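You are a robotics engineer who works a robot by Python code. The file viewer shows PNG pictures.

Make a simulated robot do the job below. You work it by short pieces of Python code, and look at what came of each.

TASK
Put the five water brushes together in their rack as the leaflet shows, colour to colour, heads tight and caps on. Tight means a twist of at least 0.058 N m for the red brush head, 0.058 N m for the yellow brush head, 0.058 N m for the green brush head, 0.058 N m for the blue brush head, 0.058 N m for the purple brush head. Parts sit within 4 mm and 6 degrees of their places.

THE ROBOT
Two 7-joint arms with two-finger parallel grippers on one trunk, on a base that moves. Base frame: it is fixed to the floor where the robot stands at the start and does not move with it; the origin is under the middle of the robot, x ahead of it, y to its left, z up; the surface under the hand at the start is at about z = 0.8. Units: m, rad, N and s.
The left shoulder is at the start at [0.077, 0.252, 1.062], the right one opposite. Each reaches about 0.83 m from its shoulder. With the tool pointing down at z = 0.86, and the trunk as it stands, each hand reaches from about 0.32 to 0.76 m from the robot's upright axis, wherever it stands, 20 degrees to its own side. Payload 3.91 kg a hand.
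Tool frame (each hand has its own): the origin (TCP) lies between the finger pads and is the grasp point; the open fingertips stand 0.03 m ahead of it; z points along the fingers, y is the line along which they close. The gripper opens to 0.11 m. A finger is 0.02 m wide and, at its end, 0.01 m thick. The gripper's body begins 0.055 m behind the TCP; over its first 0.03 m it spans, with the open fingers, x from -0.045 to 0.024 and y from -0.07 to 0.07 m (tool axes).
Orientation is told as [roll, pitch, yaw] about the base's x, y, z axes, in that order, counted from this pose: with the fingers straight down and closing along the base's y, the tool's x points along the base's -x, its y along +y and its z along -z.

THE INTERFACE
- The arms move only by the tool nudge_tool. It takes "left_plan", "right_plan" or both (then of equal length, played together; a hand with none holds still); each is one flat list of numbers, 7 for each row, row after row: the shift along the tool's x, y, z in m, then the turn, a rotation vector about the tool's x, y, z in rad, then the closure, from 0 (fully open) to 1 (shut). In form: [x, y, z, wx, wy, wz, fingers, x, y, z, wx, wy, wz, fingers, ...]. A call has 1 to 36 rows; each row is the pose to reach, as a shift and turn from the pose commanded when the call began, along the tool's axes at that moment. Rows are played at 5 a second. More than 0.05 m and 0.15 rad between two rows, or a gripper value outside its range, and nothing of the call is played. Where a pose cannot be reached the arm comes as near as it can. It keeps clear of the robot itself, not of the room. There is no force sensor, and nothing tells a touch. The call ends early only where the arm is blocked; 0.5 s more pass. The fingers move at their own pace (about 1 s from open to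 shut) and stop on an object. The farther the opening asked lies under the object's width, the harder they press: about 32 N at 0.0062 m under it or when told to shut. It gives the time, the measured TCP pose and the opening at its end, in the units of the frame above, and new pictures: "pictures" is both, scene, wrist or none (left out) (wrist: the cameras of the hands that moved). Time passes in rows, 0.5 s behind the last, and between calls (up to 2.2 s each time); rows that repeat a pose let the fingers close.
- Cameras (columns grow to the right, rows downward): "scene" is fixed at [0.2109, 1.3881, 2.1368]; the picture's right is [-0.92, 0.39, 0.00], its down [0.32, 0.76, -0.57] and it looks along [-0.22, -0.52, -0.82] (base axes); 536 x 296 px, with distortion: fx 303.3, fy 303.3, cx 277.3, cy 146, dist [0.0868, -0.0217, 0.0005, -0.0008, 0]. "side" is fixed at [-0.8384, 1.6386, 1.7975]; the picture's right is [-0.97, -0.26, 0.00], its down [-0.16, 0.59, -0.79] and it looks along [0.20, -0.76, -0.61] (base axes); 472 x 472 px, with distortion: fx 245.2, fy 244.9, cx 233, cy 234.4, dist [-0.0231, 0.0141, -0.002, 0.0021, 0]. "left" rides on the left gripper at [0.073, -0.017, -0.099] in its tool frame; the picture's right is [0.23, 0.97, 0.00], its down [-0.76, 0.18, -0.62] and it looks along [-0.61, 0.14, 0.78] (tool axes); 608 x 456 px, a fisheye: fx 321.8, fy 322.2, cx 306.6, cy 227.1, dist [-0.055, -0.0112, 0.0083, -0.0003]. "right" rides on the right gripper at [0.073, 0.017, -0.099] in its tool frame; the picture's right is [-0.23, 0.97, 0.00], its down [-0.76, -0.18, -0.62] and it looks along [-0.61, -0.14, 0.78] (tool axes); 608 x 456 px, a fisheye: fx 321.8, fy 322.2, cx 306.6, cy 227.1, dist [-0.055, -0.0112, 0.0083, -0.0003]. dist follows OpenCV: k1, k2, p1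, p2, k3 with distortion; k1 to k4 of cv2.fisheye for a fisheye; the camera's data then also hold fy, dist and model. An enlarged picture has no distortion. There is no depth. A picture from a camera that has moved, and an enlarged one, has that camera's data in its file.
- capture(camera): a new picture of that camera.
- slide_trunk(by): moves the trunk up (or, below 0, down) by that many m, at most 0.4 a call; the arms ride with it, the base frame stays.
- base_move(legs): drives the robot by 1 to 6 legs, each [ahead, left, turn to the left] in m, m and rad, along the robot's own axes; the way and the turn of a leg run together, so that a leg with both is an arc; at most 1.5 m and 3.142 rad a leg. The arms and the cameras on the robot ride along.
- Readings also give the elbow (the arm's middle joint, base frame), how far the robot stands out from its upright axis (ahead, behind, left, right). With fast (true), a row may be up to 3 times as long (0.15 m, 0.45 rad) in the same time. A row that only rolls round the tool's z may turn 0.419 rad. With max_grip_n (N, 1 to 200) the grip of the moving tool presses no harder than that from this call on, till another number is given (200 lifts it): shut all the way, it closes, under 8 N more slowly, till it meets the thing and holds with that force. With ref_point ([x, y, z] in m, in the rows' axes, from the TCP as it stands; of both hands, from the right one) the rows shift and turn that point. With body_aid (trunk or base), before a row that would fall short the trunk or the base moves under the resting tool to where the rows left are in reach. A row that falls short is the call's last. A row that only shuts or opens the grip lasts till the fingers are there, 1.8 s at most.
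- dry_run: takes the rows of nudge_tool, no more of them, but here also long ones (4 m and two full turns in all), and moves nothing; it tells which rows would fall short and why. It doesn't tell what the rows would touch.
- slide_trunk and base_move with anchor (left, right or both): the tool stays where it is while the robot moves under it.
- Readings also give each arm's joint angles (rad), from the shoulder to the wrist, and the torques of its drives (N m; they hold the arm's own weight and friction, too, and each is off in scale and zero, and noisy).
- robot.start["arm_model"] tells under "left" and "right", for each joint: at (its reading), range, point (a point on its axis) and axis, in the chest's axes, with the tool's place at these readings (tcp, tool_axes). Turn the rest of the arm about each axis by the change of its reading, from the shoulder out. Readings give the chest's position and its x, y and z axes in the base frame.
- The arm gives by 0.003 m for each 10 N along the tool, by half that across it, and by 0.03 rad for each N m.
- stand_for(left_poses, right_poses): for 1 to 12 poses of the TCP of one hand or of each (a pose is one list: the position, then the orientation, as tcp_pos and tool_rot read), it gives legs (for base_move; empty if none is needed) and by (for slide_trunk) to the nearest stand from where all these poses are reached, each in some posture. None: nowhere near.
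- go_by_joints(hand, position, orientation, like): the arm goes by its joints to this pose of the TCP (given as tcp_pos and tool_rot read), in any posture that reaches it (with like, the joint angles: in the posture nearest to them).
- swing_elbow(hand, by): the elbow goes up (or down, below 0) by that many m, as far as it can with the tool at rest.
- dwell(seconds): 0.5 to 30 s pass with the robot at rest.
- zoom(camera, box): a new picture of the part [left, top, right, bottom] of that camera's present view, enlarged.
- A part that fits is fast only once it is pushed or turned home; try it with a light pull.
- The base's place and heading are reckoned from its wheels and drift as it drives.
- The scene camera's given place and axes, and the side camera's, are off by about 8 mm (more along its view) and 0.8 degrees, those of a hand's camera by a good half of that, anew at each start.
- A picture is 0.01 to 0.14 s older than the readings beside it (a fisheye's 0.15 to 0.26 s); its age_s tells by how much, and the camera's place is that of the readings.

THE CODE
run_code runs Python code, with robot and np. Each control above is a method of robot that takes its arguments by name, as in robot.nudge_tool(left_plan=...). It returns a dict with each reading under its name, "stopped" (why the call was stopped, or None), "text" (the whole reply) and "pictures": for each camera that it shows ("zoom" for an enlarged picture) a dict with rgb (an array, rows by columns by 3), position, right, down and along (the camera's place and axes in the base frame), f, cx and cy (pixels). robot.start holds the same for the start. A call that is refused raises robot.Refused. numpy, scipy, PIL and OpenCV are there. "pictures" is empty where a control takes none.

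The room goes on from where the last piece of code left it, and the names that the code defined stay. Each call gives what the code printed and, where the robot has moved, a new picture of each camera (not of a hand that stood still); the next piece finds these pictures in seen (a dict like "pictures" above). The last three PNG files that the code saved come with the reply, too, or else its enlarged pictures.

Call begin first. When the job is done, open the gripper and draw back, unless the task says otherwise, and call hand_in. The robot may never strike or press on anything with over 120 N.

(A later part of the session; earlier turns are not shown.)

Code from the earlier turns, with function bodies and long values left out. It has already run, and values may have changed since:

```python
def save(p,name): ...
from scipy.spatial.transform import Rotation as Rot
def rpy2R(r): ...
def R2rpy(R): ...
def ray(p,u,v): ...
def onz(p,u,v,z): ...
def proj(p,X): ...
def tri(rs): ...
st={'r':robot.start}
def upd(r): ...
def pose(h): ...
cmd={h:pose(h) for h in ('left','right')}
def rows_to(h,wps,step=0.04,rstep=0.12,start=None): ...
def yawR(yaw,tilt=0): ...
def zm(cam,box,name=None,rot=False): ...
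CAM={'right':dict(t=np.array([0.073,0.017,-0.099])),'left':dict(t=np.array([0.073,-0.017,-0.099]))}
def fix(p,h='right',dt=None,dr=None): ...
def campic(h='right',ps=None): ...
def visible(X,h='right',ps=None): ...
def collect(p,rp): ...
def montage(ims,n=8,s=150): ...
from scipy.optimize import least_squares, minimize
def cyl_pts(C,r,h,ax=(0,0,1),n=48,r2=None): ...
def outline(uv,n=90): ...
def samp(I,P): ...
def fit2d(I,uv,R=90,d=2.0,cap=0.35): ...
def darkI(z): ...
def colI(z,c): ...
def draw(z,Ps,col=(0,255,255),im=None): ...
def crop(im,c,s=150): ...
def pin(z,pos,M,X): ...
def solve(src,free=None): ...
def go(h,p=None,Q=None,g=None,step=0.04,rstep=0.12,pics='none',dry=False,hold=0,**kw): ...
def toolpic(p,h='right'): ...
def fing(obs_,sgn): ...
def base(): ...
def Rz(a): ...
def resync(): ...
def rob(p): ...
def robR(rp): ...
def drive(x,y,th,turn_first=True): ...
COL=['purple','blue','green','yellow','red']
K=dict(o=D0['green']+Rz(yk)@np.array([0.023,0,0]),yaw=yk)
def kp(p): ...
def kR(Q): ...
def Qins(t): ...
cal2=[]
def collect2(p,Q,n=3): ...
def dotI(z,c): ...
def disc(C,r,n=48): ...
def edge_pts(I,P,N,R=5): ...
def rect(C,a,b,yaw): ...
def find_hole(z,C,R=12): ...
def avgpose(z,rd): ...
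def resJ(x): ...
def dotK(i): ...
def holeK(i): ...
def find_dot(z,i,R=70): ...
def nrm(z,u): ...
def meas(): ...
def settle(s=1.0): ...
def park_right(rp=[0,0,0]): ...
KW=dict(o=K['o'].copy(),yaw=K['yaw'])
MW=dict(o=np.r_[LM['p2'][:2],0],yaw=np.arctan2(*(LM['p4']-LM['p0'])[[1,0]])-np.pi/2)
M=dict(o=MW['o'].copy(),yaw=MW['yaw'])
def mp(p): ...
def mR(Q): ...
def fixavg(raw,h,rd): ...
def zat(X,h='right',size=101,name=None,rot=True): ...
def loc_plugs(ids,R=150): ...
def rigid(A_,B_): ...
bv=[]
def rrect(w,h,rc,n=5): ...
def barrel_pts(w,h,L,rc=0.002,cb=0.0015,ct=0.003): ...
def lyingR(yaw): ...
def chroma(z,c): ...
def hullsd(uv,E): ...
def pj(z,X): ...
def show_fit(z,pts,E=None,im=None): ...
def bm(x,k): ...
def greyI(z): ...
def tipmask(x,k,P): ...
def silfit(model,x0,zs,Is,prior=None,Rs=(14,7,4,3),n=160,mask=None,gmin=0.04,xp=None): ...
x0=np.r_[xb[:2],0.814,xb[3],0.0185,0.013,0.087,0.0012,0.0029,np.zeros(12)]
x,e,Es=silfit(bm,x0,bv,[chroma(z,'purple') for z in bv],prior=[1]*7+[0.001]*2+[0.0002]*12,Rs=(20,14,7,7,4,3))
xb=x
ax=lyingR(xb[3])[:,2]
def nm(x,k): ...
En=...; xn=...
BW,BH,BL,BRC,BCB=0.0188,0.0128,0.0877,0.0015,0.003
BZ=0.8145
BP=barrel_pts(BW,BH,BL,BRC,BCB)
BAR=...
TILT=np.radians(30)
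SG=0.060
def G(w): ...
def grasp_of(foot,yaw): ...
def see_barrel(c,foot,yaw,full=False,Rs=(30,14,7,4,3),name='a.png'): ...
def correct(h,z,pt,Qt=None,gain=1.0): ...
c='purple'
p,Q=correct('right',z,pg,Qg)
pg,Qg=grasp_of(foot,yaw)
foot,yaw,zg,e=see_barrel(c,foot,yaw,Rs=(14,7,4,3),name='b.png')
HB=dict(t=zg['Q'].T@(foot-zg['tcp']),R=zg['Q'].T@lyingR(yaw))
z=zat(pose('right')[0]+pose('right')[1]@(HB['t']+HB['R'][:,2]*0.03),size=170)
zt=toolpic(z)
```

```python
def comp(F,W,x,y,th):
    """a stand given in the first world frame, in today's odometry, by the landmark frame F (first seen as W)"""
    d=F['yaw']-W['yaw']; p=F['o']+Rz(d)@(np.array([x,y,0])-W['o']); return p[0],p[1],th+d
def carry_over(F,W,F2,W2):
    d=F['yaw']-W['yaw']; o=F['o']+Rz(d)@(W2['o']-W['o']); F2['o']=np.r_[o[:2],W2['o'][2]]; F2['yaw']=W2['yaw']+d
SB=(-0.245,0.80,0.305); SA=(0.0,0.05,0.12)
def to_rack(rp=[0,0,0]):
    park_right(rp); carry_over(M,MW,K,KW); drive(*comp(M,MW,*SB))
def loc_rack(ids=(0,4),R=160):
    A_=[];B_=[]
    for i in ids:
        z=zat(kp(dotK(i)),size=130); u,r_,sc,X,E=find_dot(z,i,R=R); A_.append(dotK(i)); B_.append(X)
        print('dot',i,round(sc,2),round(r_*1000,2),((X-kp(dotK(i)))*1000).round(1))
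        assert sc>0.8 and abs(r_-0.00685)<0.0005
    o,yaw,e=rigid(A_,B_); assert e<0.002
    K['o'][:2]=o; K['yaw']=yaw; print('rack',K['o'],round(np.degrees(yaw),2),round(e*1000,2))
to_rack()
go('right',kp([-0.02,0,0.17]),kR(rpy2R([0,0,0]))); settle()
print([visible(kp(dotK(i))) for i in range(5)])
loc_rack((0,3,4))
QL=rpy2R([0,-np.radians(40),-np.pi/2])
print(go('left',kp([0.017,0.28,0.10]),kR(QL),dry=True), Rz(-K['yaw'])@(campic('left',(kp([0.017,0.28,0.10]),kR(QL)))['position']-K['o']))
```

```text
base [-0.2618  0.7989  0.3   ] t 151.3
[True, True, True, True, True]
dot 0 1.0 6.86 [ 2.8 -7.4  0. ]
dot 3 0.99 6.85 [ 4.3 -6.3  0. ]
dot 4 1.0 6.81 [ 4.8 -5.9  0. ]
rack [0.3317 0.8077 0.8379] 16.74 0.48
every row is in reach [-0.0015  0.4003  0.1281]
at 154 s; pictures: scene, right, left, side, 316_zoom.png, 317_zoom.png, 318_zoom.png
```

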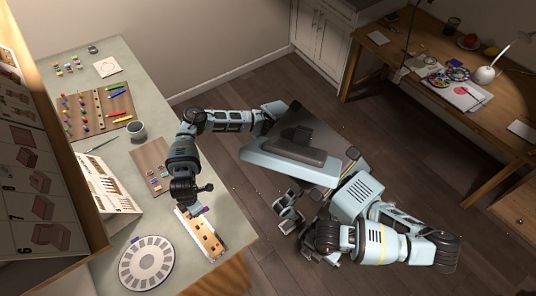

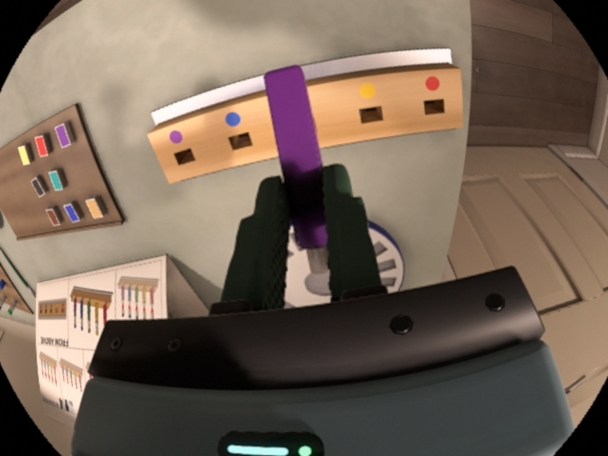

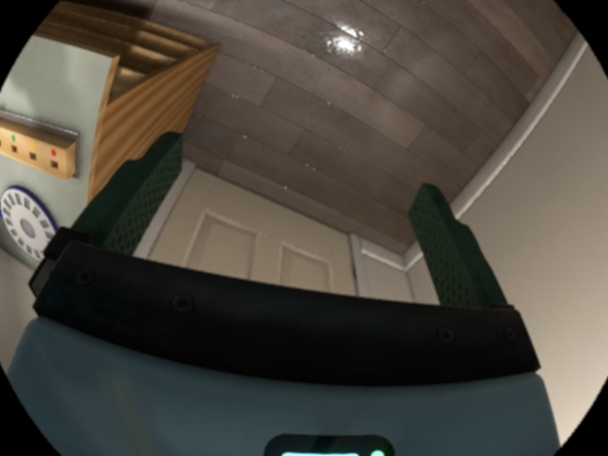

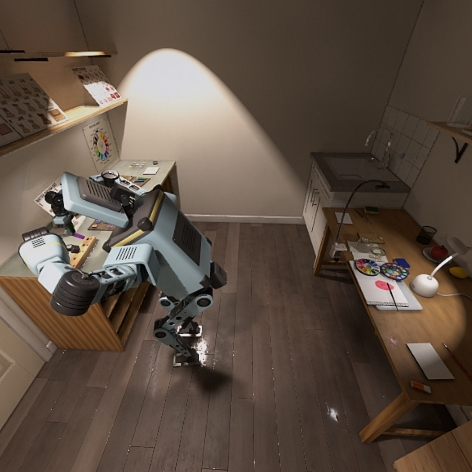

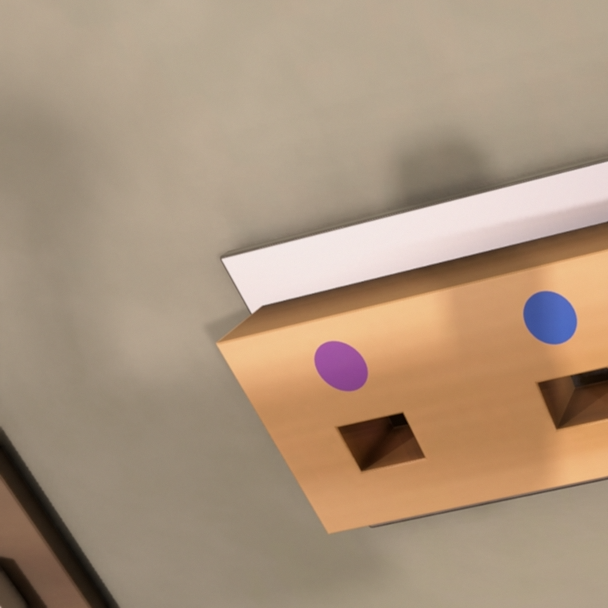

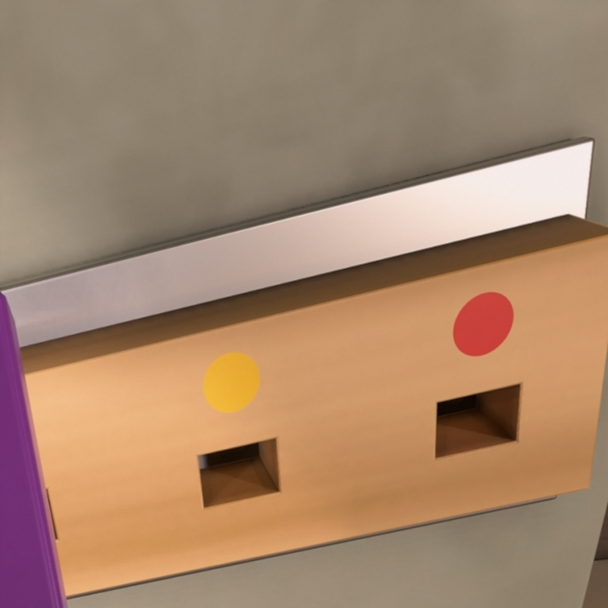

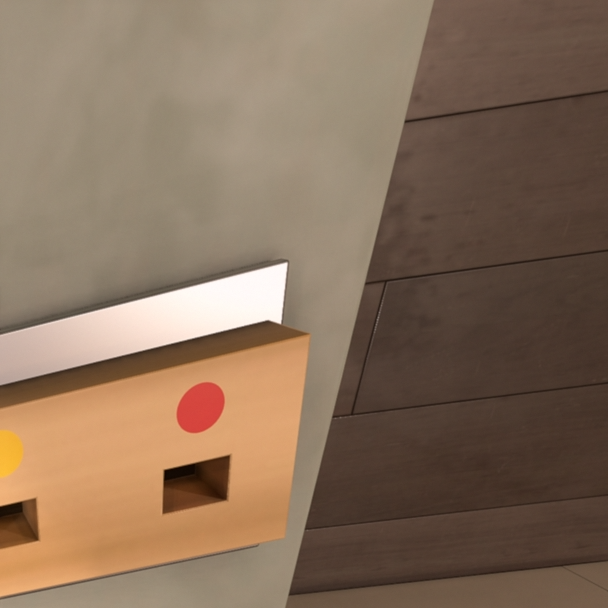

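```python
def tool_for(H,footK,RK=np.eye(3)):
    Q=Rz(K['yaw'])@RK@H['R'].T; return kp(footK)-Q@H['t'],Q
i=COL.index(c)
p,Q=tool_for(HB,holeK(i)+[0,0,0.06]); print(go('right',p,Q,dry=True)); go('right',p,Q)
go('left',kp([0.017,0.36,0.2]),kR(QL)); go('left',kp([0.017,0.28,0.10]),kR(QL))
p,Q=tool_for(HB,holeK(i)+[0,0,0.012]); go('right',p,Q,step=0.02); settle()
zr=zat(kp(holeK(i)+[0,0,0.008]),size=120); zl=zat(kp(holeK(i)+[0,0,0.04]),'left',size=101)
def held(H,z,pts): return (pts@H['R'].T+H['t'])@z['Q'].T+z['tcp']
def rack_ov(z,i,im=None): return draw(z,[pj(z,disc(kp(dotK(i)),0.00685)),pj(z,rect(kp(holeK(i)),0.0139,0.0199,K['yaw']))],(255,255,0),im=im)
save(rack_ov(zr,i,show_fit(zr,held(HB,zr,BP)))[::-1,::-1].copy(),'a.png'); save(rack_ov(zl,i,show_fit(zl,held(HB,zr,BP)))[::-1,::-1].copy(),'b.png')
print(st['r']['text'])
```

```text
every row is in reach
t: 163.4
left_tcp_pos: [0.267, 1.08, 0.9399]
left_tool_rot: [-0.004, -0.7, -1.27]
left_grip_width: 0.1102
left_joint angles: [-0.798, 2.503, 1.232, 1.468, 2.377, -0.955, -1.038]
left_joint torques: [18.95, 0.75, 7.92, -1.79, 0.48, 0.3, 0.09]
left_elbow: [-0.0521, 1.3103, 1.1348]
right_tcp_pos: [0.3407, 0.683, 0.9246]
right_tool_rot: [-0.009, -1.047, 0.302]
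right_grip_width: 0.0177
right_joint angles: [2.278, 1.173, -1.97, 2.327, -2.793, 1.108, -1.574]
right_joint torques: [9.18, -1.33, 7.72, 0.8, -0.69, 0.38, -0.05]
right_elbow: [0.1222, 0.3403, 1.0939]
trunk travel left (down, up): [-0.339, 0.176]
robot x, y, heading: [-0.2618, 0.7988, 0.3]
stands out: [0.659, 0.308, 0.505, 0.618]
chest position: [-0.2069, 0.8145, 1.0896]
chest axes: [[0.8162, 0.254, -0.5189], [-0.2972, 0.9548, 0.0], [0.4955, 0.1542, 0.8548]]
at 163 s; pictures: scene, right, left, side, a.png, b.png
```

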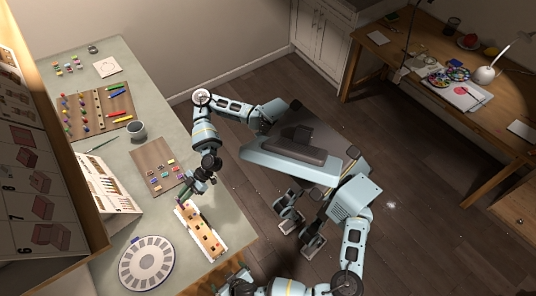

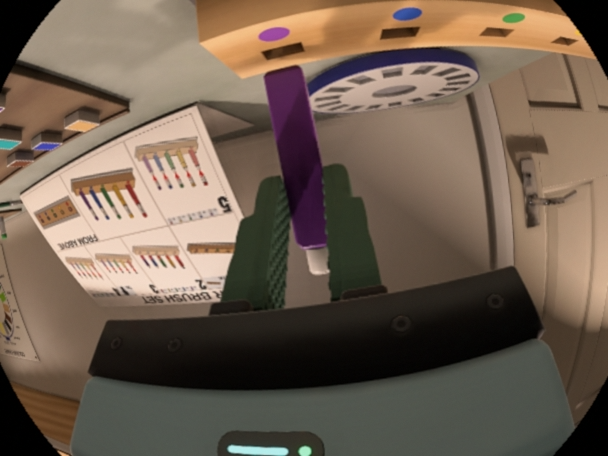

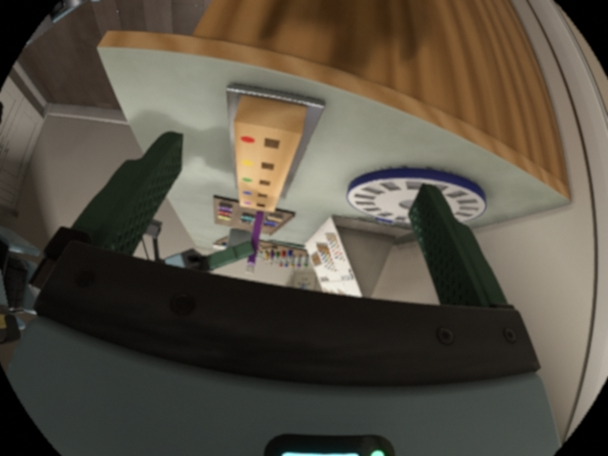

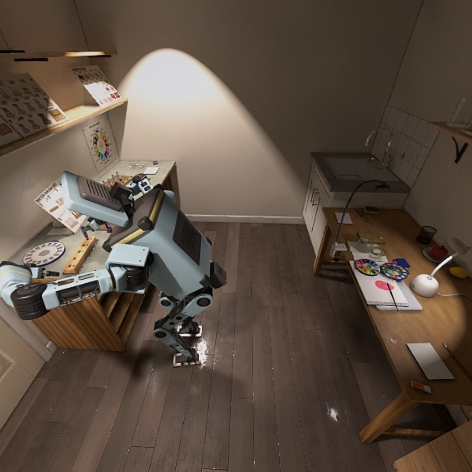

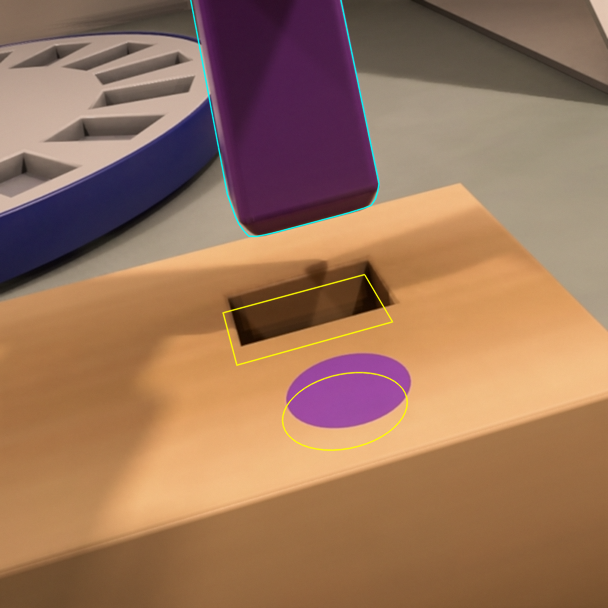

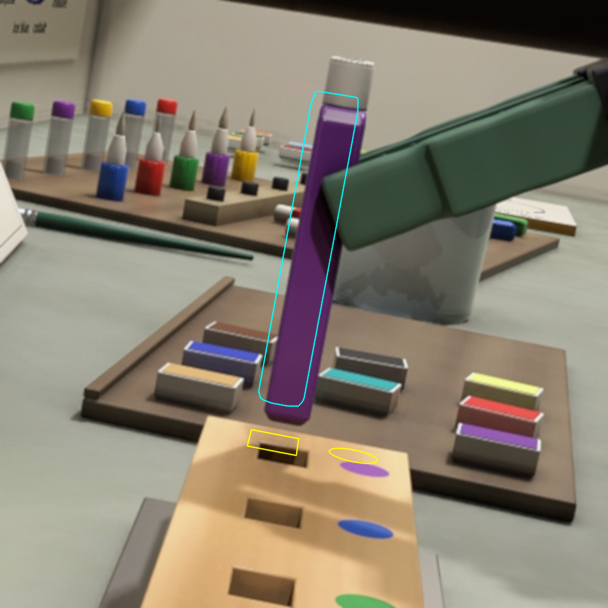

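```python
CAM['left']['t0']=np.array([0.0731,-0.0169,-0.099]); Fy=np.diag([1,-1,1.]); Rl=Fy@CAM['right']['R0']@np.diag([-1,1,1.]); print(Rl, Rot.from_matrix(Rl.T@CAM['left']['R0']).as_rotvec()); CAM['left']['R0']=Rl
def dot_px(z,i,R=50):
    C=kp(dotK(i)); I=dotI(z,COL[i]); uv=pj(z,disc(C,0.00685)); s,scl,sc,P=fit2d(I,uv,R=R,cap=0.2)
    P,N=outline(uv+s); E,g=edge_pts(I,P,N,4)
    f=least_squares(lambda y:hullsd(uv+y[:2],E)-y[2],np.r_[s,0],loss='soft_l1',f_scale=0.4)
    return pj(z,C)[0]+f.x[:2],sc,f.x[2]
def hole_px(z,i,s0):
    C=kp(holeK(i)); I=darkI(z); uv=pj(z,rect(C,0.0139,0.0199,K['yaw'])); s,scl,sc,P=fit2d(I,uv+s0,R=6,cap=0.2); s=s+s0
    P,N=outline(uv+s); E,g=edge_pts(I,P,N,4)
    f=least_squares(lambda y:hullsd(uv+y[:2],E)-y[2],np.r_[s,0],loss='soft_l1',f_scale=0.4)
    return pj(z,C)[0]+f.x[:2],sc,f.x[2]
zl1=zat(kp(holeK(1)),'left'); zl2=zat(kp(holeK(3)+[0,0.03,0]),'left'); ol=[]
for z,ids in [(zl1,(0,1,2)),(zl2,(3,4))]:
    for j in ids:
        u,sc,b=dot_px(z,j); s0=u-pj(z,kp(dotK(j)))[0]; uh,sh,bh=hole_px(z,j,s0); ol+=[(z,kp(dotK(j)),u),(z,kp(holeK(j)),uh)]; print(j,s0,round(sc,2),round(b,2),uh-pj(z,kp(holeK(j)))[0],round(sh,2),round(bh,2))
def rl(x):
    out=[]
    for z,X,u in ol:
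        Mx=z['Q']@CAM['left']['R0']@Rot.from_rotvec(x[3:]).as_matrix(); out+=list((pin(z,z['tcp']+z['Q']@(CAM['left']['t0']+x[:3]),Mx,X)[0]-u)/0.4)
    return np.r_[out,x[:3]/0.003,x[3:]/0.006]
s=least_squares(rl,np.zeros(6),x_scale=0.001); print(s.x,s.fun*0.4)
CAM['left']['dt'],CAM['left']['dr']=s.x[:3].copy(),s.x[3:].copy()
def align(z,X,u):
    o,d=ray(z,*u); v=X-o; sh=v-d*(v@d); q=dict(z); q['position']=z['position']+sh; q['tcp']=z['tcp']+sh; q['shift']=sh; return q
def toK(X): return (X-K['o'])@Rz(K['yaw'])
def meas_barrel(c,H,dotj=None,show=True):
    i=COL.index(c); j=i if dotj is None else dotj
    zr=zat(kp(holeK(i)+[0,0,0.008]),size=120); zl=zat(kp(holeK(i)+[0,0,0.04]),'left',size=101 if i<2 else 130)
    u,sc,b=dot_px(zr,j); zr=align(zr,kp(dotK(j)),u); u,sc2,b=dot_px(zl,j); zl=align(zl,kp(dotK(j)),u); assert min(sc,sc2)>0.6,(sc,sc2)
    F0=zr['tcp']+zr['Q']@H['t']; Rb=zr['Q']@H['R']; d=F0-zr['position']; d/=np.linalg.norm(d); ey=Rz(K['yaw'])[:,1]
    mod=lambda x,k: BP@(Rot.from_rotvec(ey*x[1]*10).as_matrix()@Rb).T+F0+d*x[0]+[0,0,x[2]]
    def mask(x,k,P):
        u=pj(zl,[F0,F0+Rb[:,2]*0.045,F0+Rb[:,2]*0.08]); t=(P-u[0])@(u[2]-u[0])/np.sum((u[2]-u[0])**2)
        hid=max(0,-toK(F0)[2]+0.003)/0.08 if toK(F0)[2]<0.001 else -1
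        return (t<0.56)&(t>hid)
    x,e,Es=silfit(mod,np.zeros(3),[zl],[chroma(zl,c)],prior=[0.003,0.002,0.001],Rs=(14,7,4,3),mask=mask,n=240)
    F=F0+d*x[0]; Rb=Rot.from_rotvec(ey*x[1]*10).as_matrix()@Rb
    err=toK(F)-holeK(i); rv=Rot.from_matrix(Rz(-K['yaw'])@Rb).as_rotvec()
    print('foot-hole mm',(err*1000).round(2),'rot deg',np.degrees(rv).round(2),'lam,tilt,dz',(x*1000).round(2),'fit',round(e,2),'shifts',(zr['shift']*1000).round(1),(zl['shift']*1000).round(1))
    if show: save(np.hstack([rack_ov(zr,i,show_fit(zr,held(H,zr,BP)))[::-1,::-1],rack_ov(zl,i,show_fit(zl,mod(x,0),Es[0]))[::-1,::-1]]),'a.png')
    return err,rv
err,rv=meas_barrel(c,HB)
```

```text
[[ 0.2275 -0.7612 -0.6073]
 [ 0.9738  0.1775  0.1423]
 [-0.0006 -0.6237  0.7816]] [ 0.0004 -0.0008  0.0009]
0 [ -7.848  -11.0845] 0.99 -0.1 [ -7.1167 -10.6396] 1.0 -0.71
1 [-10.2599 -12.8191] 1.0 -0.21 [ -8.3879 -12.3733] 0.98 -0.42
2 [-12.72  -15.532] 0.99 -0.3 [-10.2363 -14.8752] 0.99 -0.32
3 [-15.5711 -19.2695] 0.99 0.3 [-11.8796 -18.4959] 0.98 -0.08
4 [-20.1858 -26.3249] 1.0 0.46 [-14.5447 -25.2578] 0.97 0.37
[-0.0059  0.004   0.0073 -0.0034 -0.0038 -0.0004] [-0.4717  0.1051  0.3244 -0.0458  0.0015  0.0194  0.0798 -0.0454 -0.0289 -0.0276  0.0557 -0.1684  0.1889  0.1477 -0.132   0.0835  0.3652 -0.0501 -0.3966
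 -0.0129 -0.7849  0.534   0.9725 -0.226  -0.2524 -0.0261]
foot-hole mm [ 0.83 -2.05 10.08] rot deg [-0.3  -0.15  0.06] lam,tilt,dz [ 1.38 -0.34  0.94] fit 0.6 shifts [-0.9  0.7 -1.5] [-0.2 -0.1 -0. ]
at 163 s; pictures: a.png
```

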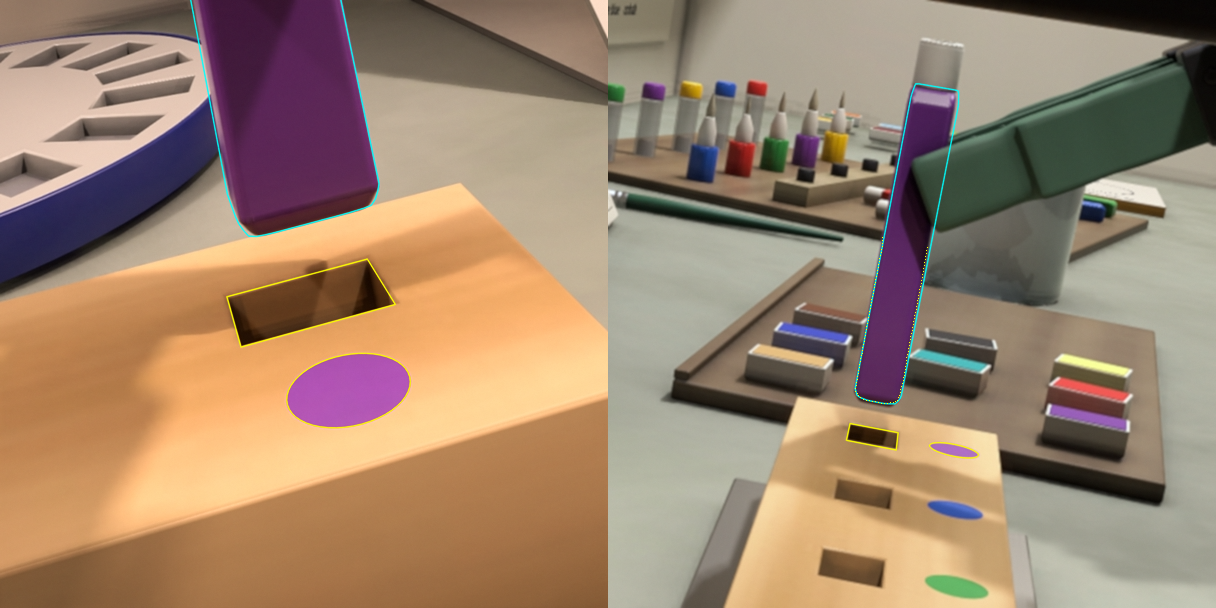

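```python
def shiftK(dK,rvK=None,tip=None,step=0.004,wait=1.0,g=None,**kw):
    """move the right tool by dK (rack axes), turning by rvK about the tool point tip"""
    p,Q=cmd['right']; Rk=Rz(K['yaw']); Qn=Q
    if rvK is not None:
        Qn=Rot.from_rotvec(Rk@rvK).as_matrix()@Q; p=p+Q@tip-Qn@tip
    r=go('right',p+Rk@np.array(dK,float),Qn,step=step,g=g,**kw)
    if wait: r=settle(wait)
    return r
for it in range(4):
    tgt=np.array([0,0,0.002])
    if it and np.all(np.abs((err-tgt)[:2])<0.0003) and abs(err[2]-0.002)<0.0012: break
    shiftK(tgt-err,-rv if it==0 else None,HB['t']); err,rv=meas_barrel(c,HB)
```

```text
foot-hole mm [0.29 0.53 1.57] rot deg [0.05 1.61 0.06] lam,tilt,dz [ 0.44  2.14 -0.42] fit 0.8 shifts [-0.2 -0.2 -0.4] [-0.2 -0.1  0. ]
foot-hole mm [-0.06 -0.27  2.45] rot deg [0.17 0.31 0.05] lam,tilt,dz [ 1.27 -0.07 -0.24] fit 0.82 shifts [-0.5 -0.3 -1.2] [-0.2 -0.1  0. ]
at 167 s; pictures: scene, right, side, a.png
```

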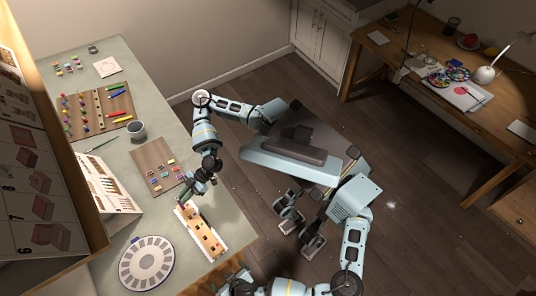

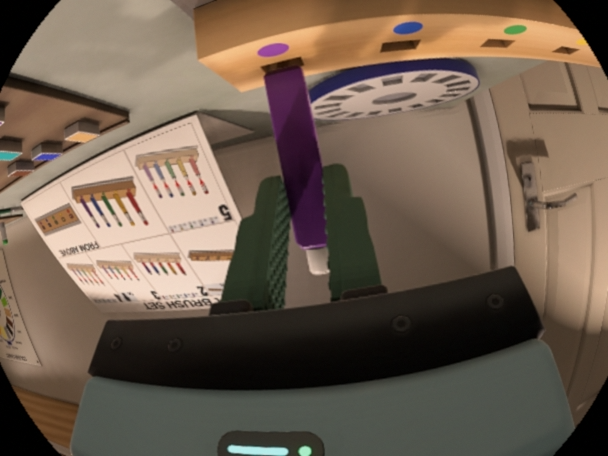

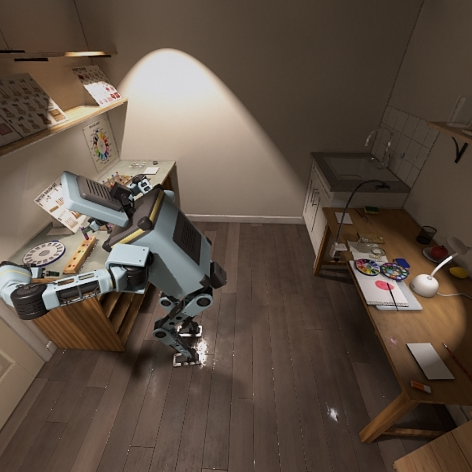

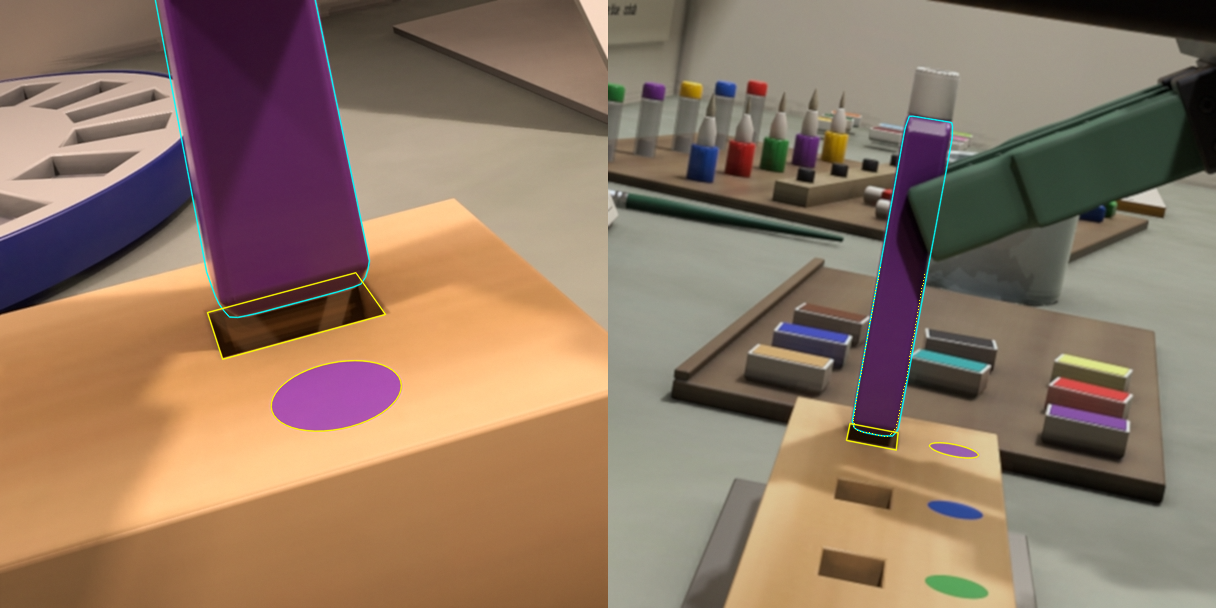

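```python
def look_barrel(c,H,name='a.png'):
    i=COL.index(c); zr=zat(kp(holeK(i)+[0,0,0.03]),size=230); zl=zat(kp(holeK(i)+[0,0,0.035]),'left',size=101 if i<2 else 140)
    u,sc,b=dot_px(zr,i); zr=align(zr,kp(dotK(i)),u); u,sc2,b=dot_px(zl,i); zl=align(zl,kp(dotK(i)),u)
    F=toK(zr['tcp']+zr['Q']@H['t'])-holeK(i); Fc=toK(cmd['right'][0]+cmd['right'][1]@H['t'])-holeK(i)
    print('foot',(F*1000).round(2),'commanded',(Fc*1000).round(2),'torques',st['r']['right_joint torques'],'w',st['r']['right_grip_width'],round(sc,2))
    save(np.hstack([rack_ov(zr,i,show_fit(zr,held(H,zr,BP)))[::-1,::-1],rack_ov(zl,i,show_fit(zl,held(H,zr,BP)))[::-1,::-1]]),name)
    return F,Fc
look_barrel(c,HB)
shiftK([0,0.0002,-0.009],step=0.002); look_barrel(c,HB,'b.png');
```

```text
foot [-1.22 -0.11  2.92] commanded [-1.12  1.52  4.35] torques [9.65, -1.66, 7.51, 1.0, -0.64, 0.32, 0.06] w 0.0177 1.0
foot [-1.47  0.85 -6.75] commanded [-1.12  1.72 -4.65] torques [9.26, -2.67, 7.58, 1.47, -0.67, -0.02, 0.07] w 0.0177 1.0
at 170 s; pictures: scene, right, side, a.png, b.png
```

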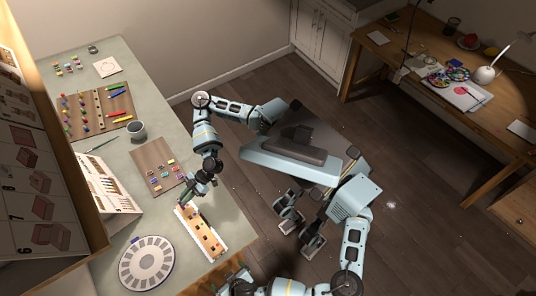

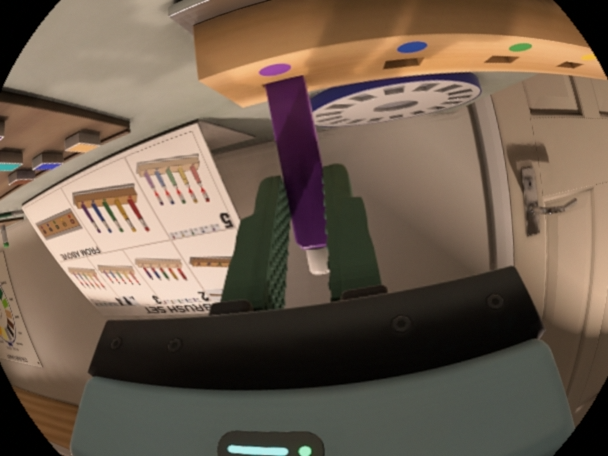

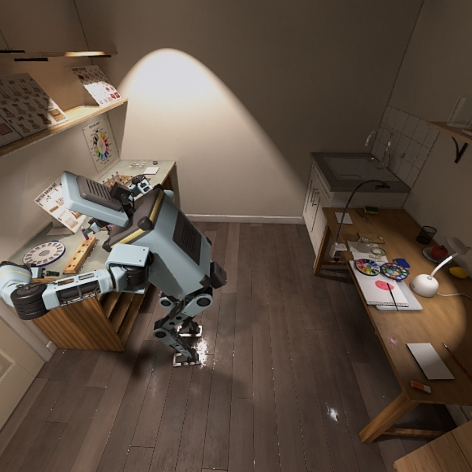

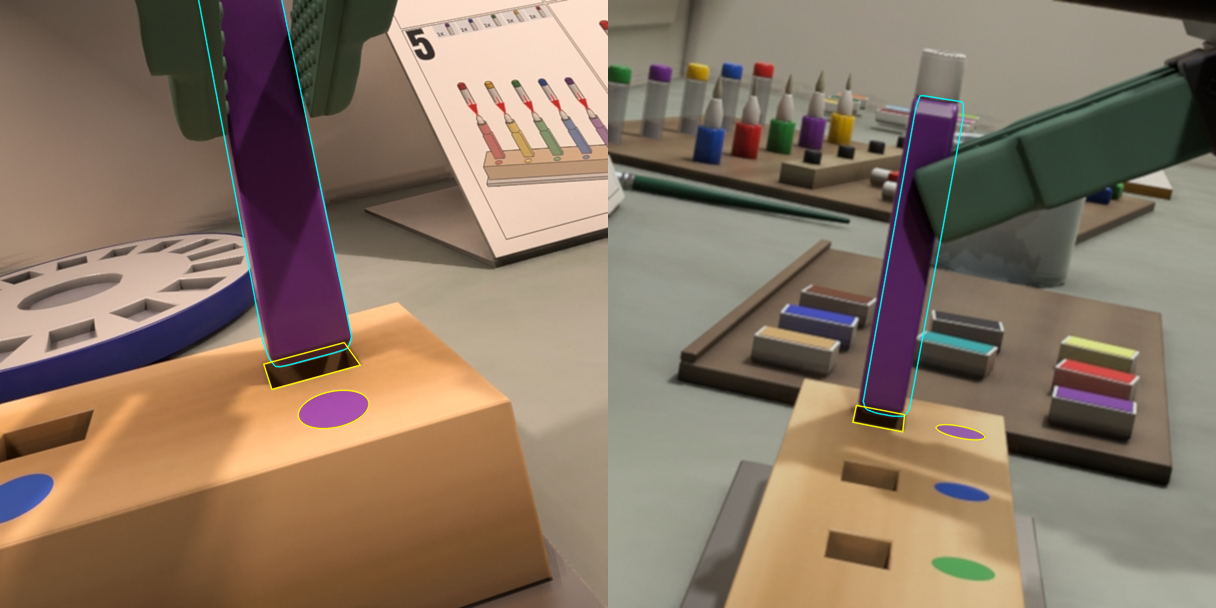

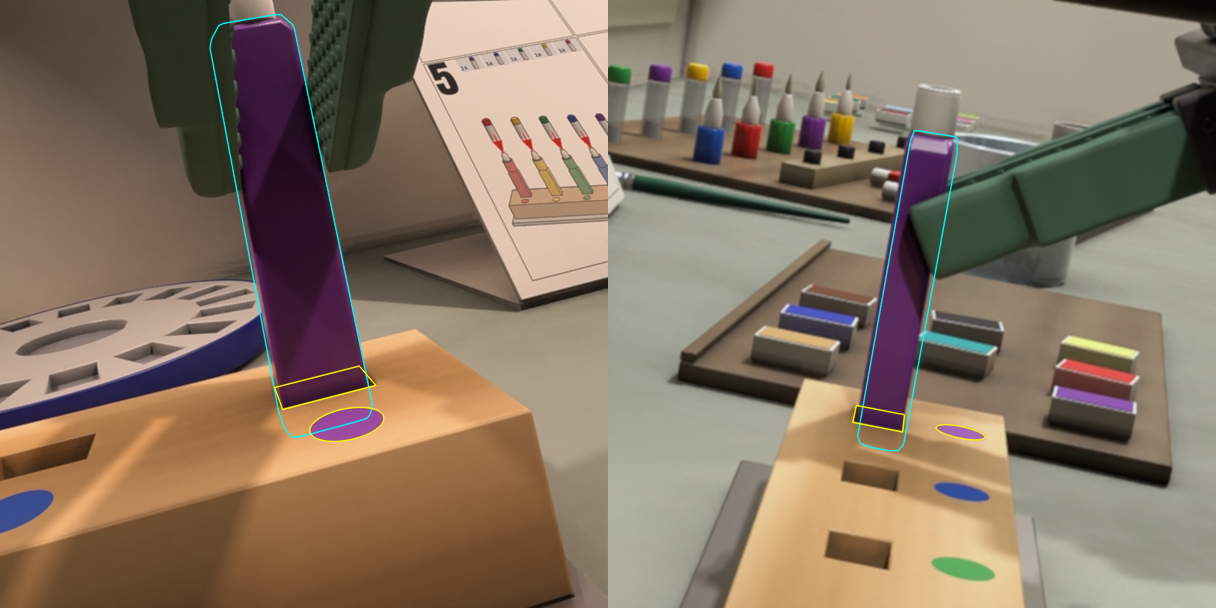

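```python
shiftK([0,-0.0006,-0.012],step=0.002); F,Fc=look_barrel(c,HB)
for k in range(6):
    d0=F[2]-Fc[2]
    shiftK([0,0,-0.003],step=0.0015); F,Fc=look_barrel(c,HB,'b.png')
    if F[2]-Fc[2]>0.0002: break
```

```text
foot [ -0.61   0.91 -18.67] commanded [ -1.12   1.12 -16.65] torques [9.45, 2.4, 7.64, 1.45, -0.77, -0.09, 0.04] w 0.0177 1.0
foot [ -0.57   0.87 -21.98] commanded [ -1.12   1.12 -19.65] torques [9.05, 5.67, 7.15, 2.45, -0.59, -0.19, -0.02] w 0.0177 1.0
foot [ -0.89   0.84 -24.55] commanded [ -1.12   1.12 -22.65] torques [8.88, 6.02, 7.11, 2.55, -0.68, -0.19, 0.04] w 0.0177 1.0
foot [ -2.01   0.98 -25.71] commanded [ -1.12   1.12 -25.65] torques [7.76, 6.38, 6.8, 2.63, -0.5, -0.12, 0.01] w 0.0177 1.0
foot [ -0.83   0.8  -28.06] commanded [ -1.12   1.12 -28.65] torques [9.07, 7.76, 7.13, 2.59, -0.71, -0.15, 0.04] w 0.0177 1.0
at 180 s; pictures: scene, right, side, a.png, b.png
```

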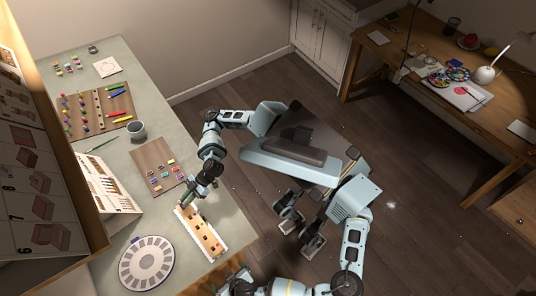

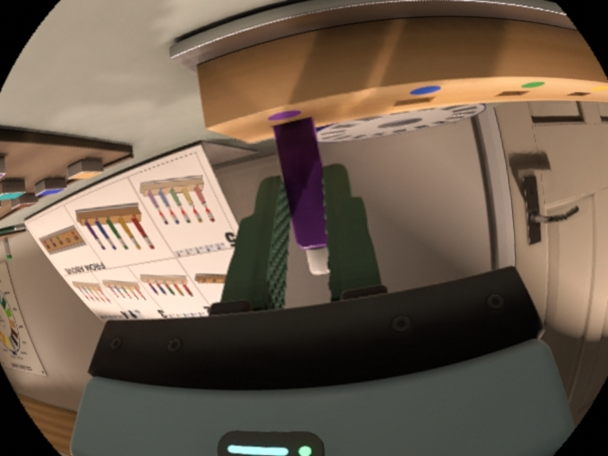

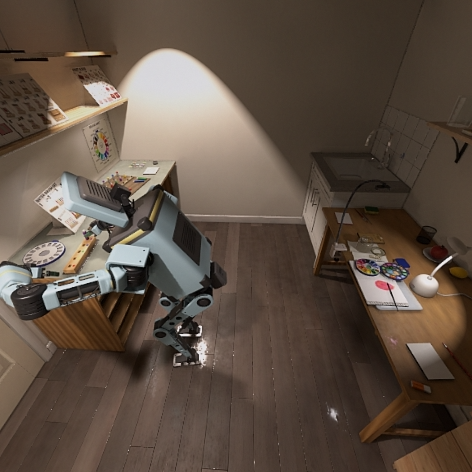

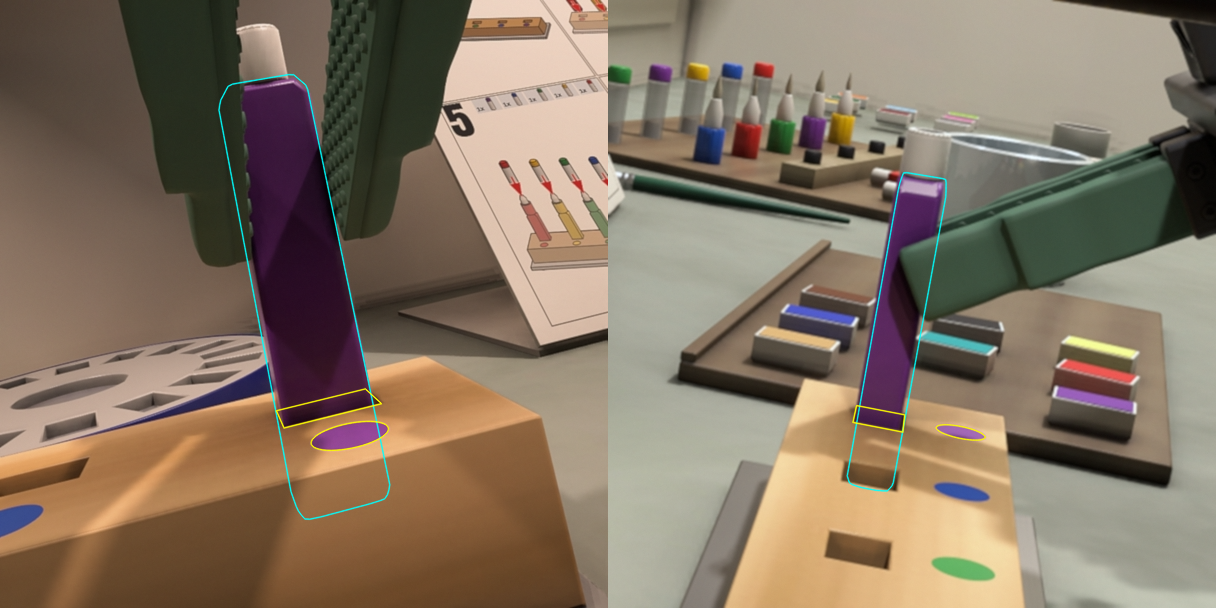

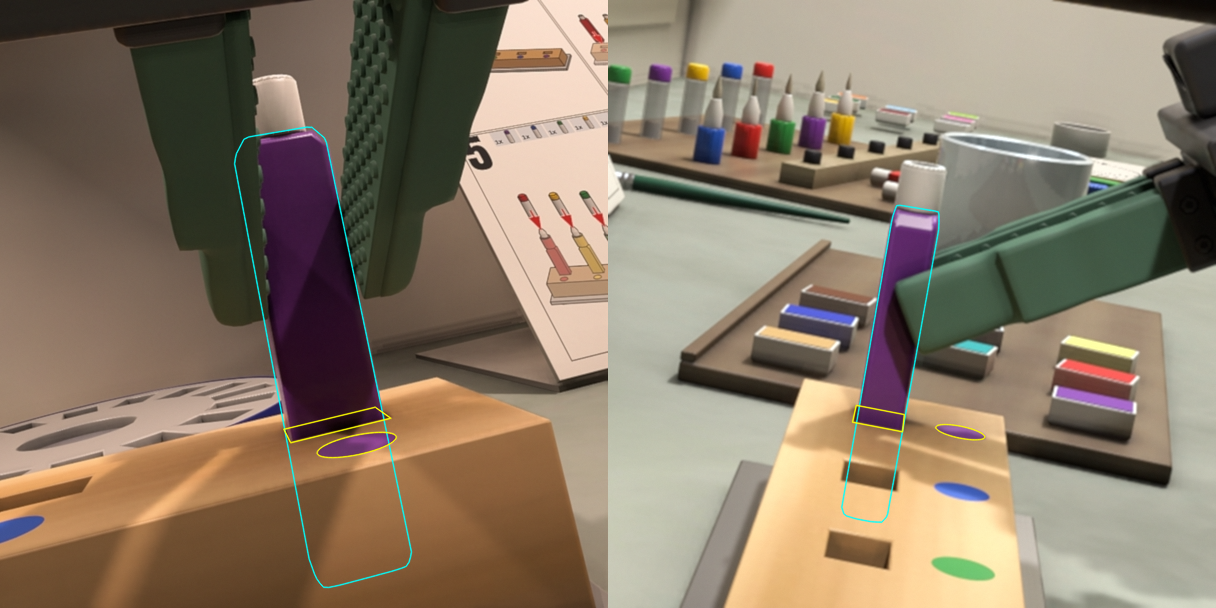

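```python
print(st['r']['text'])
for k in range(2):
    shiftK([0,0,-0.002],step=0.001); F,Fc=look_barrel(c,HB,'b.png'); print(st['r']['right_elbow'])
```

```text
t: 179.5
left_tcp_pos: [0.267, 1.08, 0.9399]
left_tool_rot: [-0.004, -0.7, -1.27]
left_grip_width: 0.1102
left_joint angles: [-0.789, 2.501, 1.234, 1.47, 2.377, -0.958, -1.033]
left_joint torques: [18.96, 0.7, 7.87, -1.75, 0.46, 0.3, 0.08]
left_elbow: [-0.0518, 1.3091, 1.1325]
right_tcp_pos: [0.3393, 0.685, 0.8854]
right_tool_rot: [0.02, -1.039, 0.277]
right_grip_width: 0.0177
right_joint angles: [1.225, 1.089, -0.885, 2.299, -2.866, 1.206, -1.965]
right_joint torques: [9.07, 7.76, 7.13, 2.59, -0.71, -0.15, 0.04]
right_elbow: [0.0862, 0.3467, 0.9489]
trunk travel left (down, up): [-0.339, 0.176]
robot x, y, heading: [-0.2618, 0.7988, 0.3]
stands out: [0.659, 0.309, 0.506, 0.611]
chest position: [-0.2063, 0.8149, 1.0853]
chest axes: [[0.8147, 0.2536, -0.5215], [-0.2972, 0.9548, 0.0], [0.4979, 0.155, 0.8533]]
foot [ -1.32   0.98 -28.81] commanded [ -1.12   1.12 -30.65] torques [8.03, 6.05, 6.29, 1.63, -0.17, 0.33, -0.03] w 0.0177 1.0
[0.087, 0.3447, 0.9505]
foot [ -1.34   0.87 -28.79] commanded [ -1.12   1.12 -32.65] torques [6.19, 6.73, 5.1, 1.84, 0.26, 0.24, -0.02] w 0.0177 1.0
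[0.086, 0.3453, 0.9485]
at 183 s; pictures: scene, side, b.png
```

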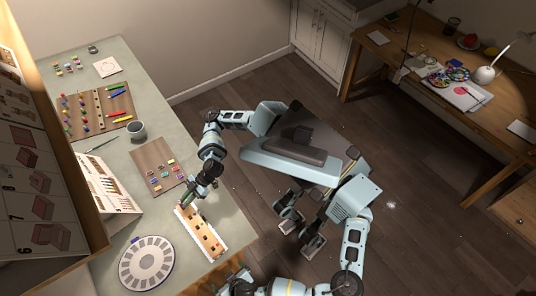

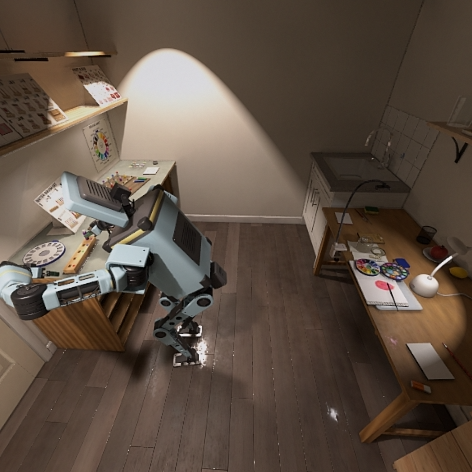

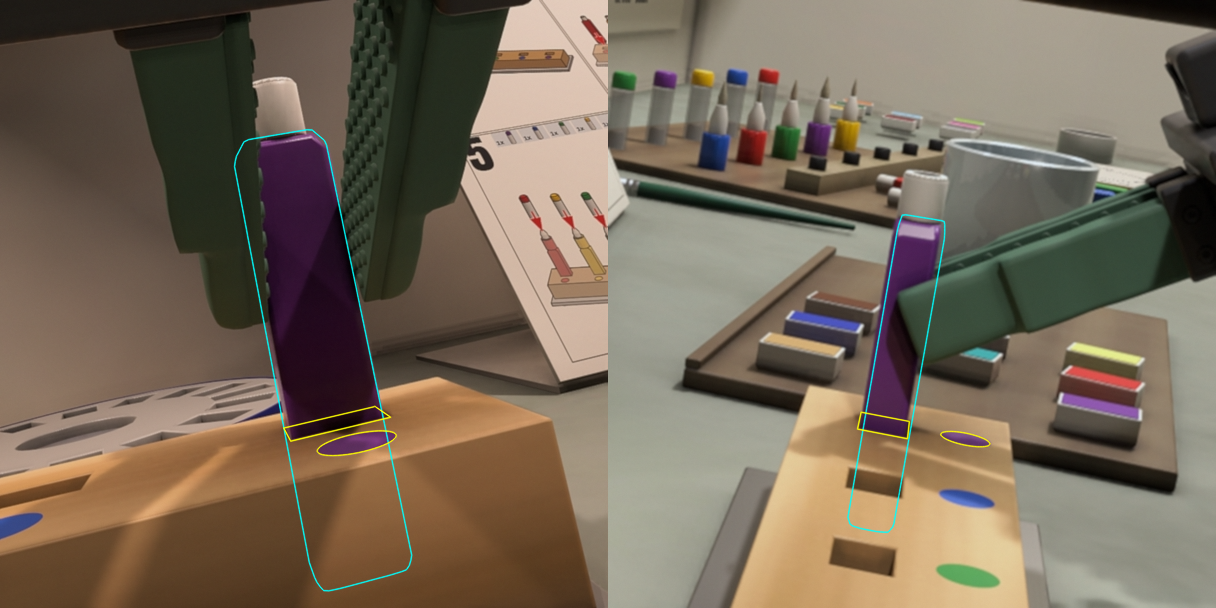

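```python
z=fix(cal2[8]['z'][3]); T_=onz(z,211,204,0.8379); o,d=ray(z,277,206)
print('hole floor',tri([(T_,np.array([0,0,1.])),(o,d)]),T_)
shiftK([0,0,0.0025],wait=0.5); go('right',g=G(0.034)); settle(0.6)
look_barrel(c,HB,'a.png')
Q=cmd['right'][1]; go('right',cmd['right'][0]-Q[:,2]*0.05,step=0.015); settle(0.6)
look_barrel(c,HB,'b.png');
```

```text
hole floor (array([0.3164, 0.895 , 0.8075]), [0.0, 0.0]) [0.3164 0.895  0.8379]
foot [ -1.75   0.9  -28.67] commanded [ -1.12   1.12 -30.15] torques [8.78, 6.68, 7.13, 2.48, -0.65, -0.11, -0.02] w 0.0341 1.0
foot [-44.29   0.26  -4.12] commanded [-44.38   0.91  -5.08] torques [7.15, 7.26, 6.42, 2.68, -0.71, -0.02, -0.05] w 0.0341 1.0
at 187 s; pictures: scene, right, side, a.png, b.png
```

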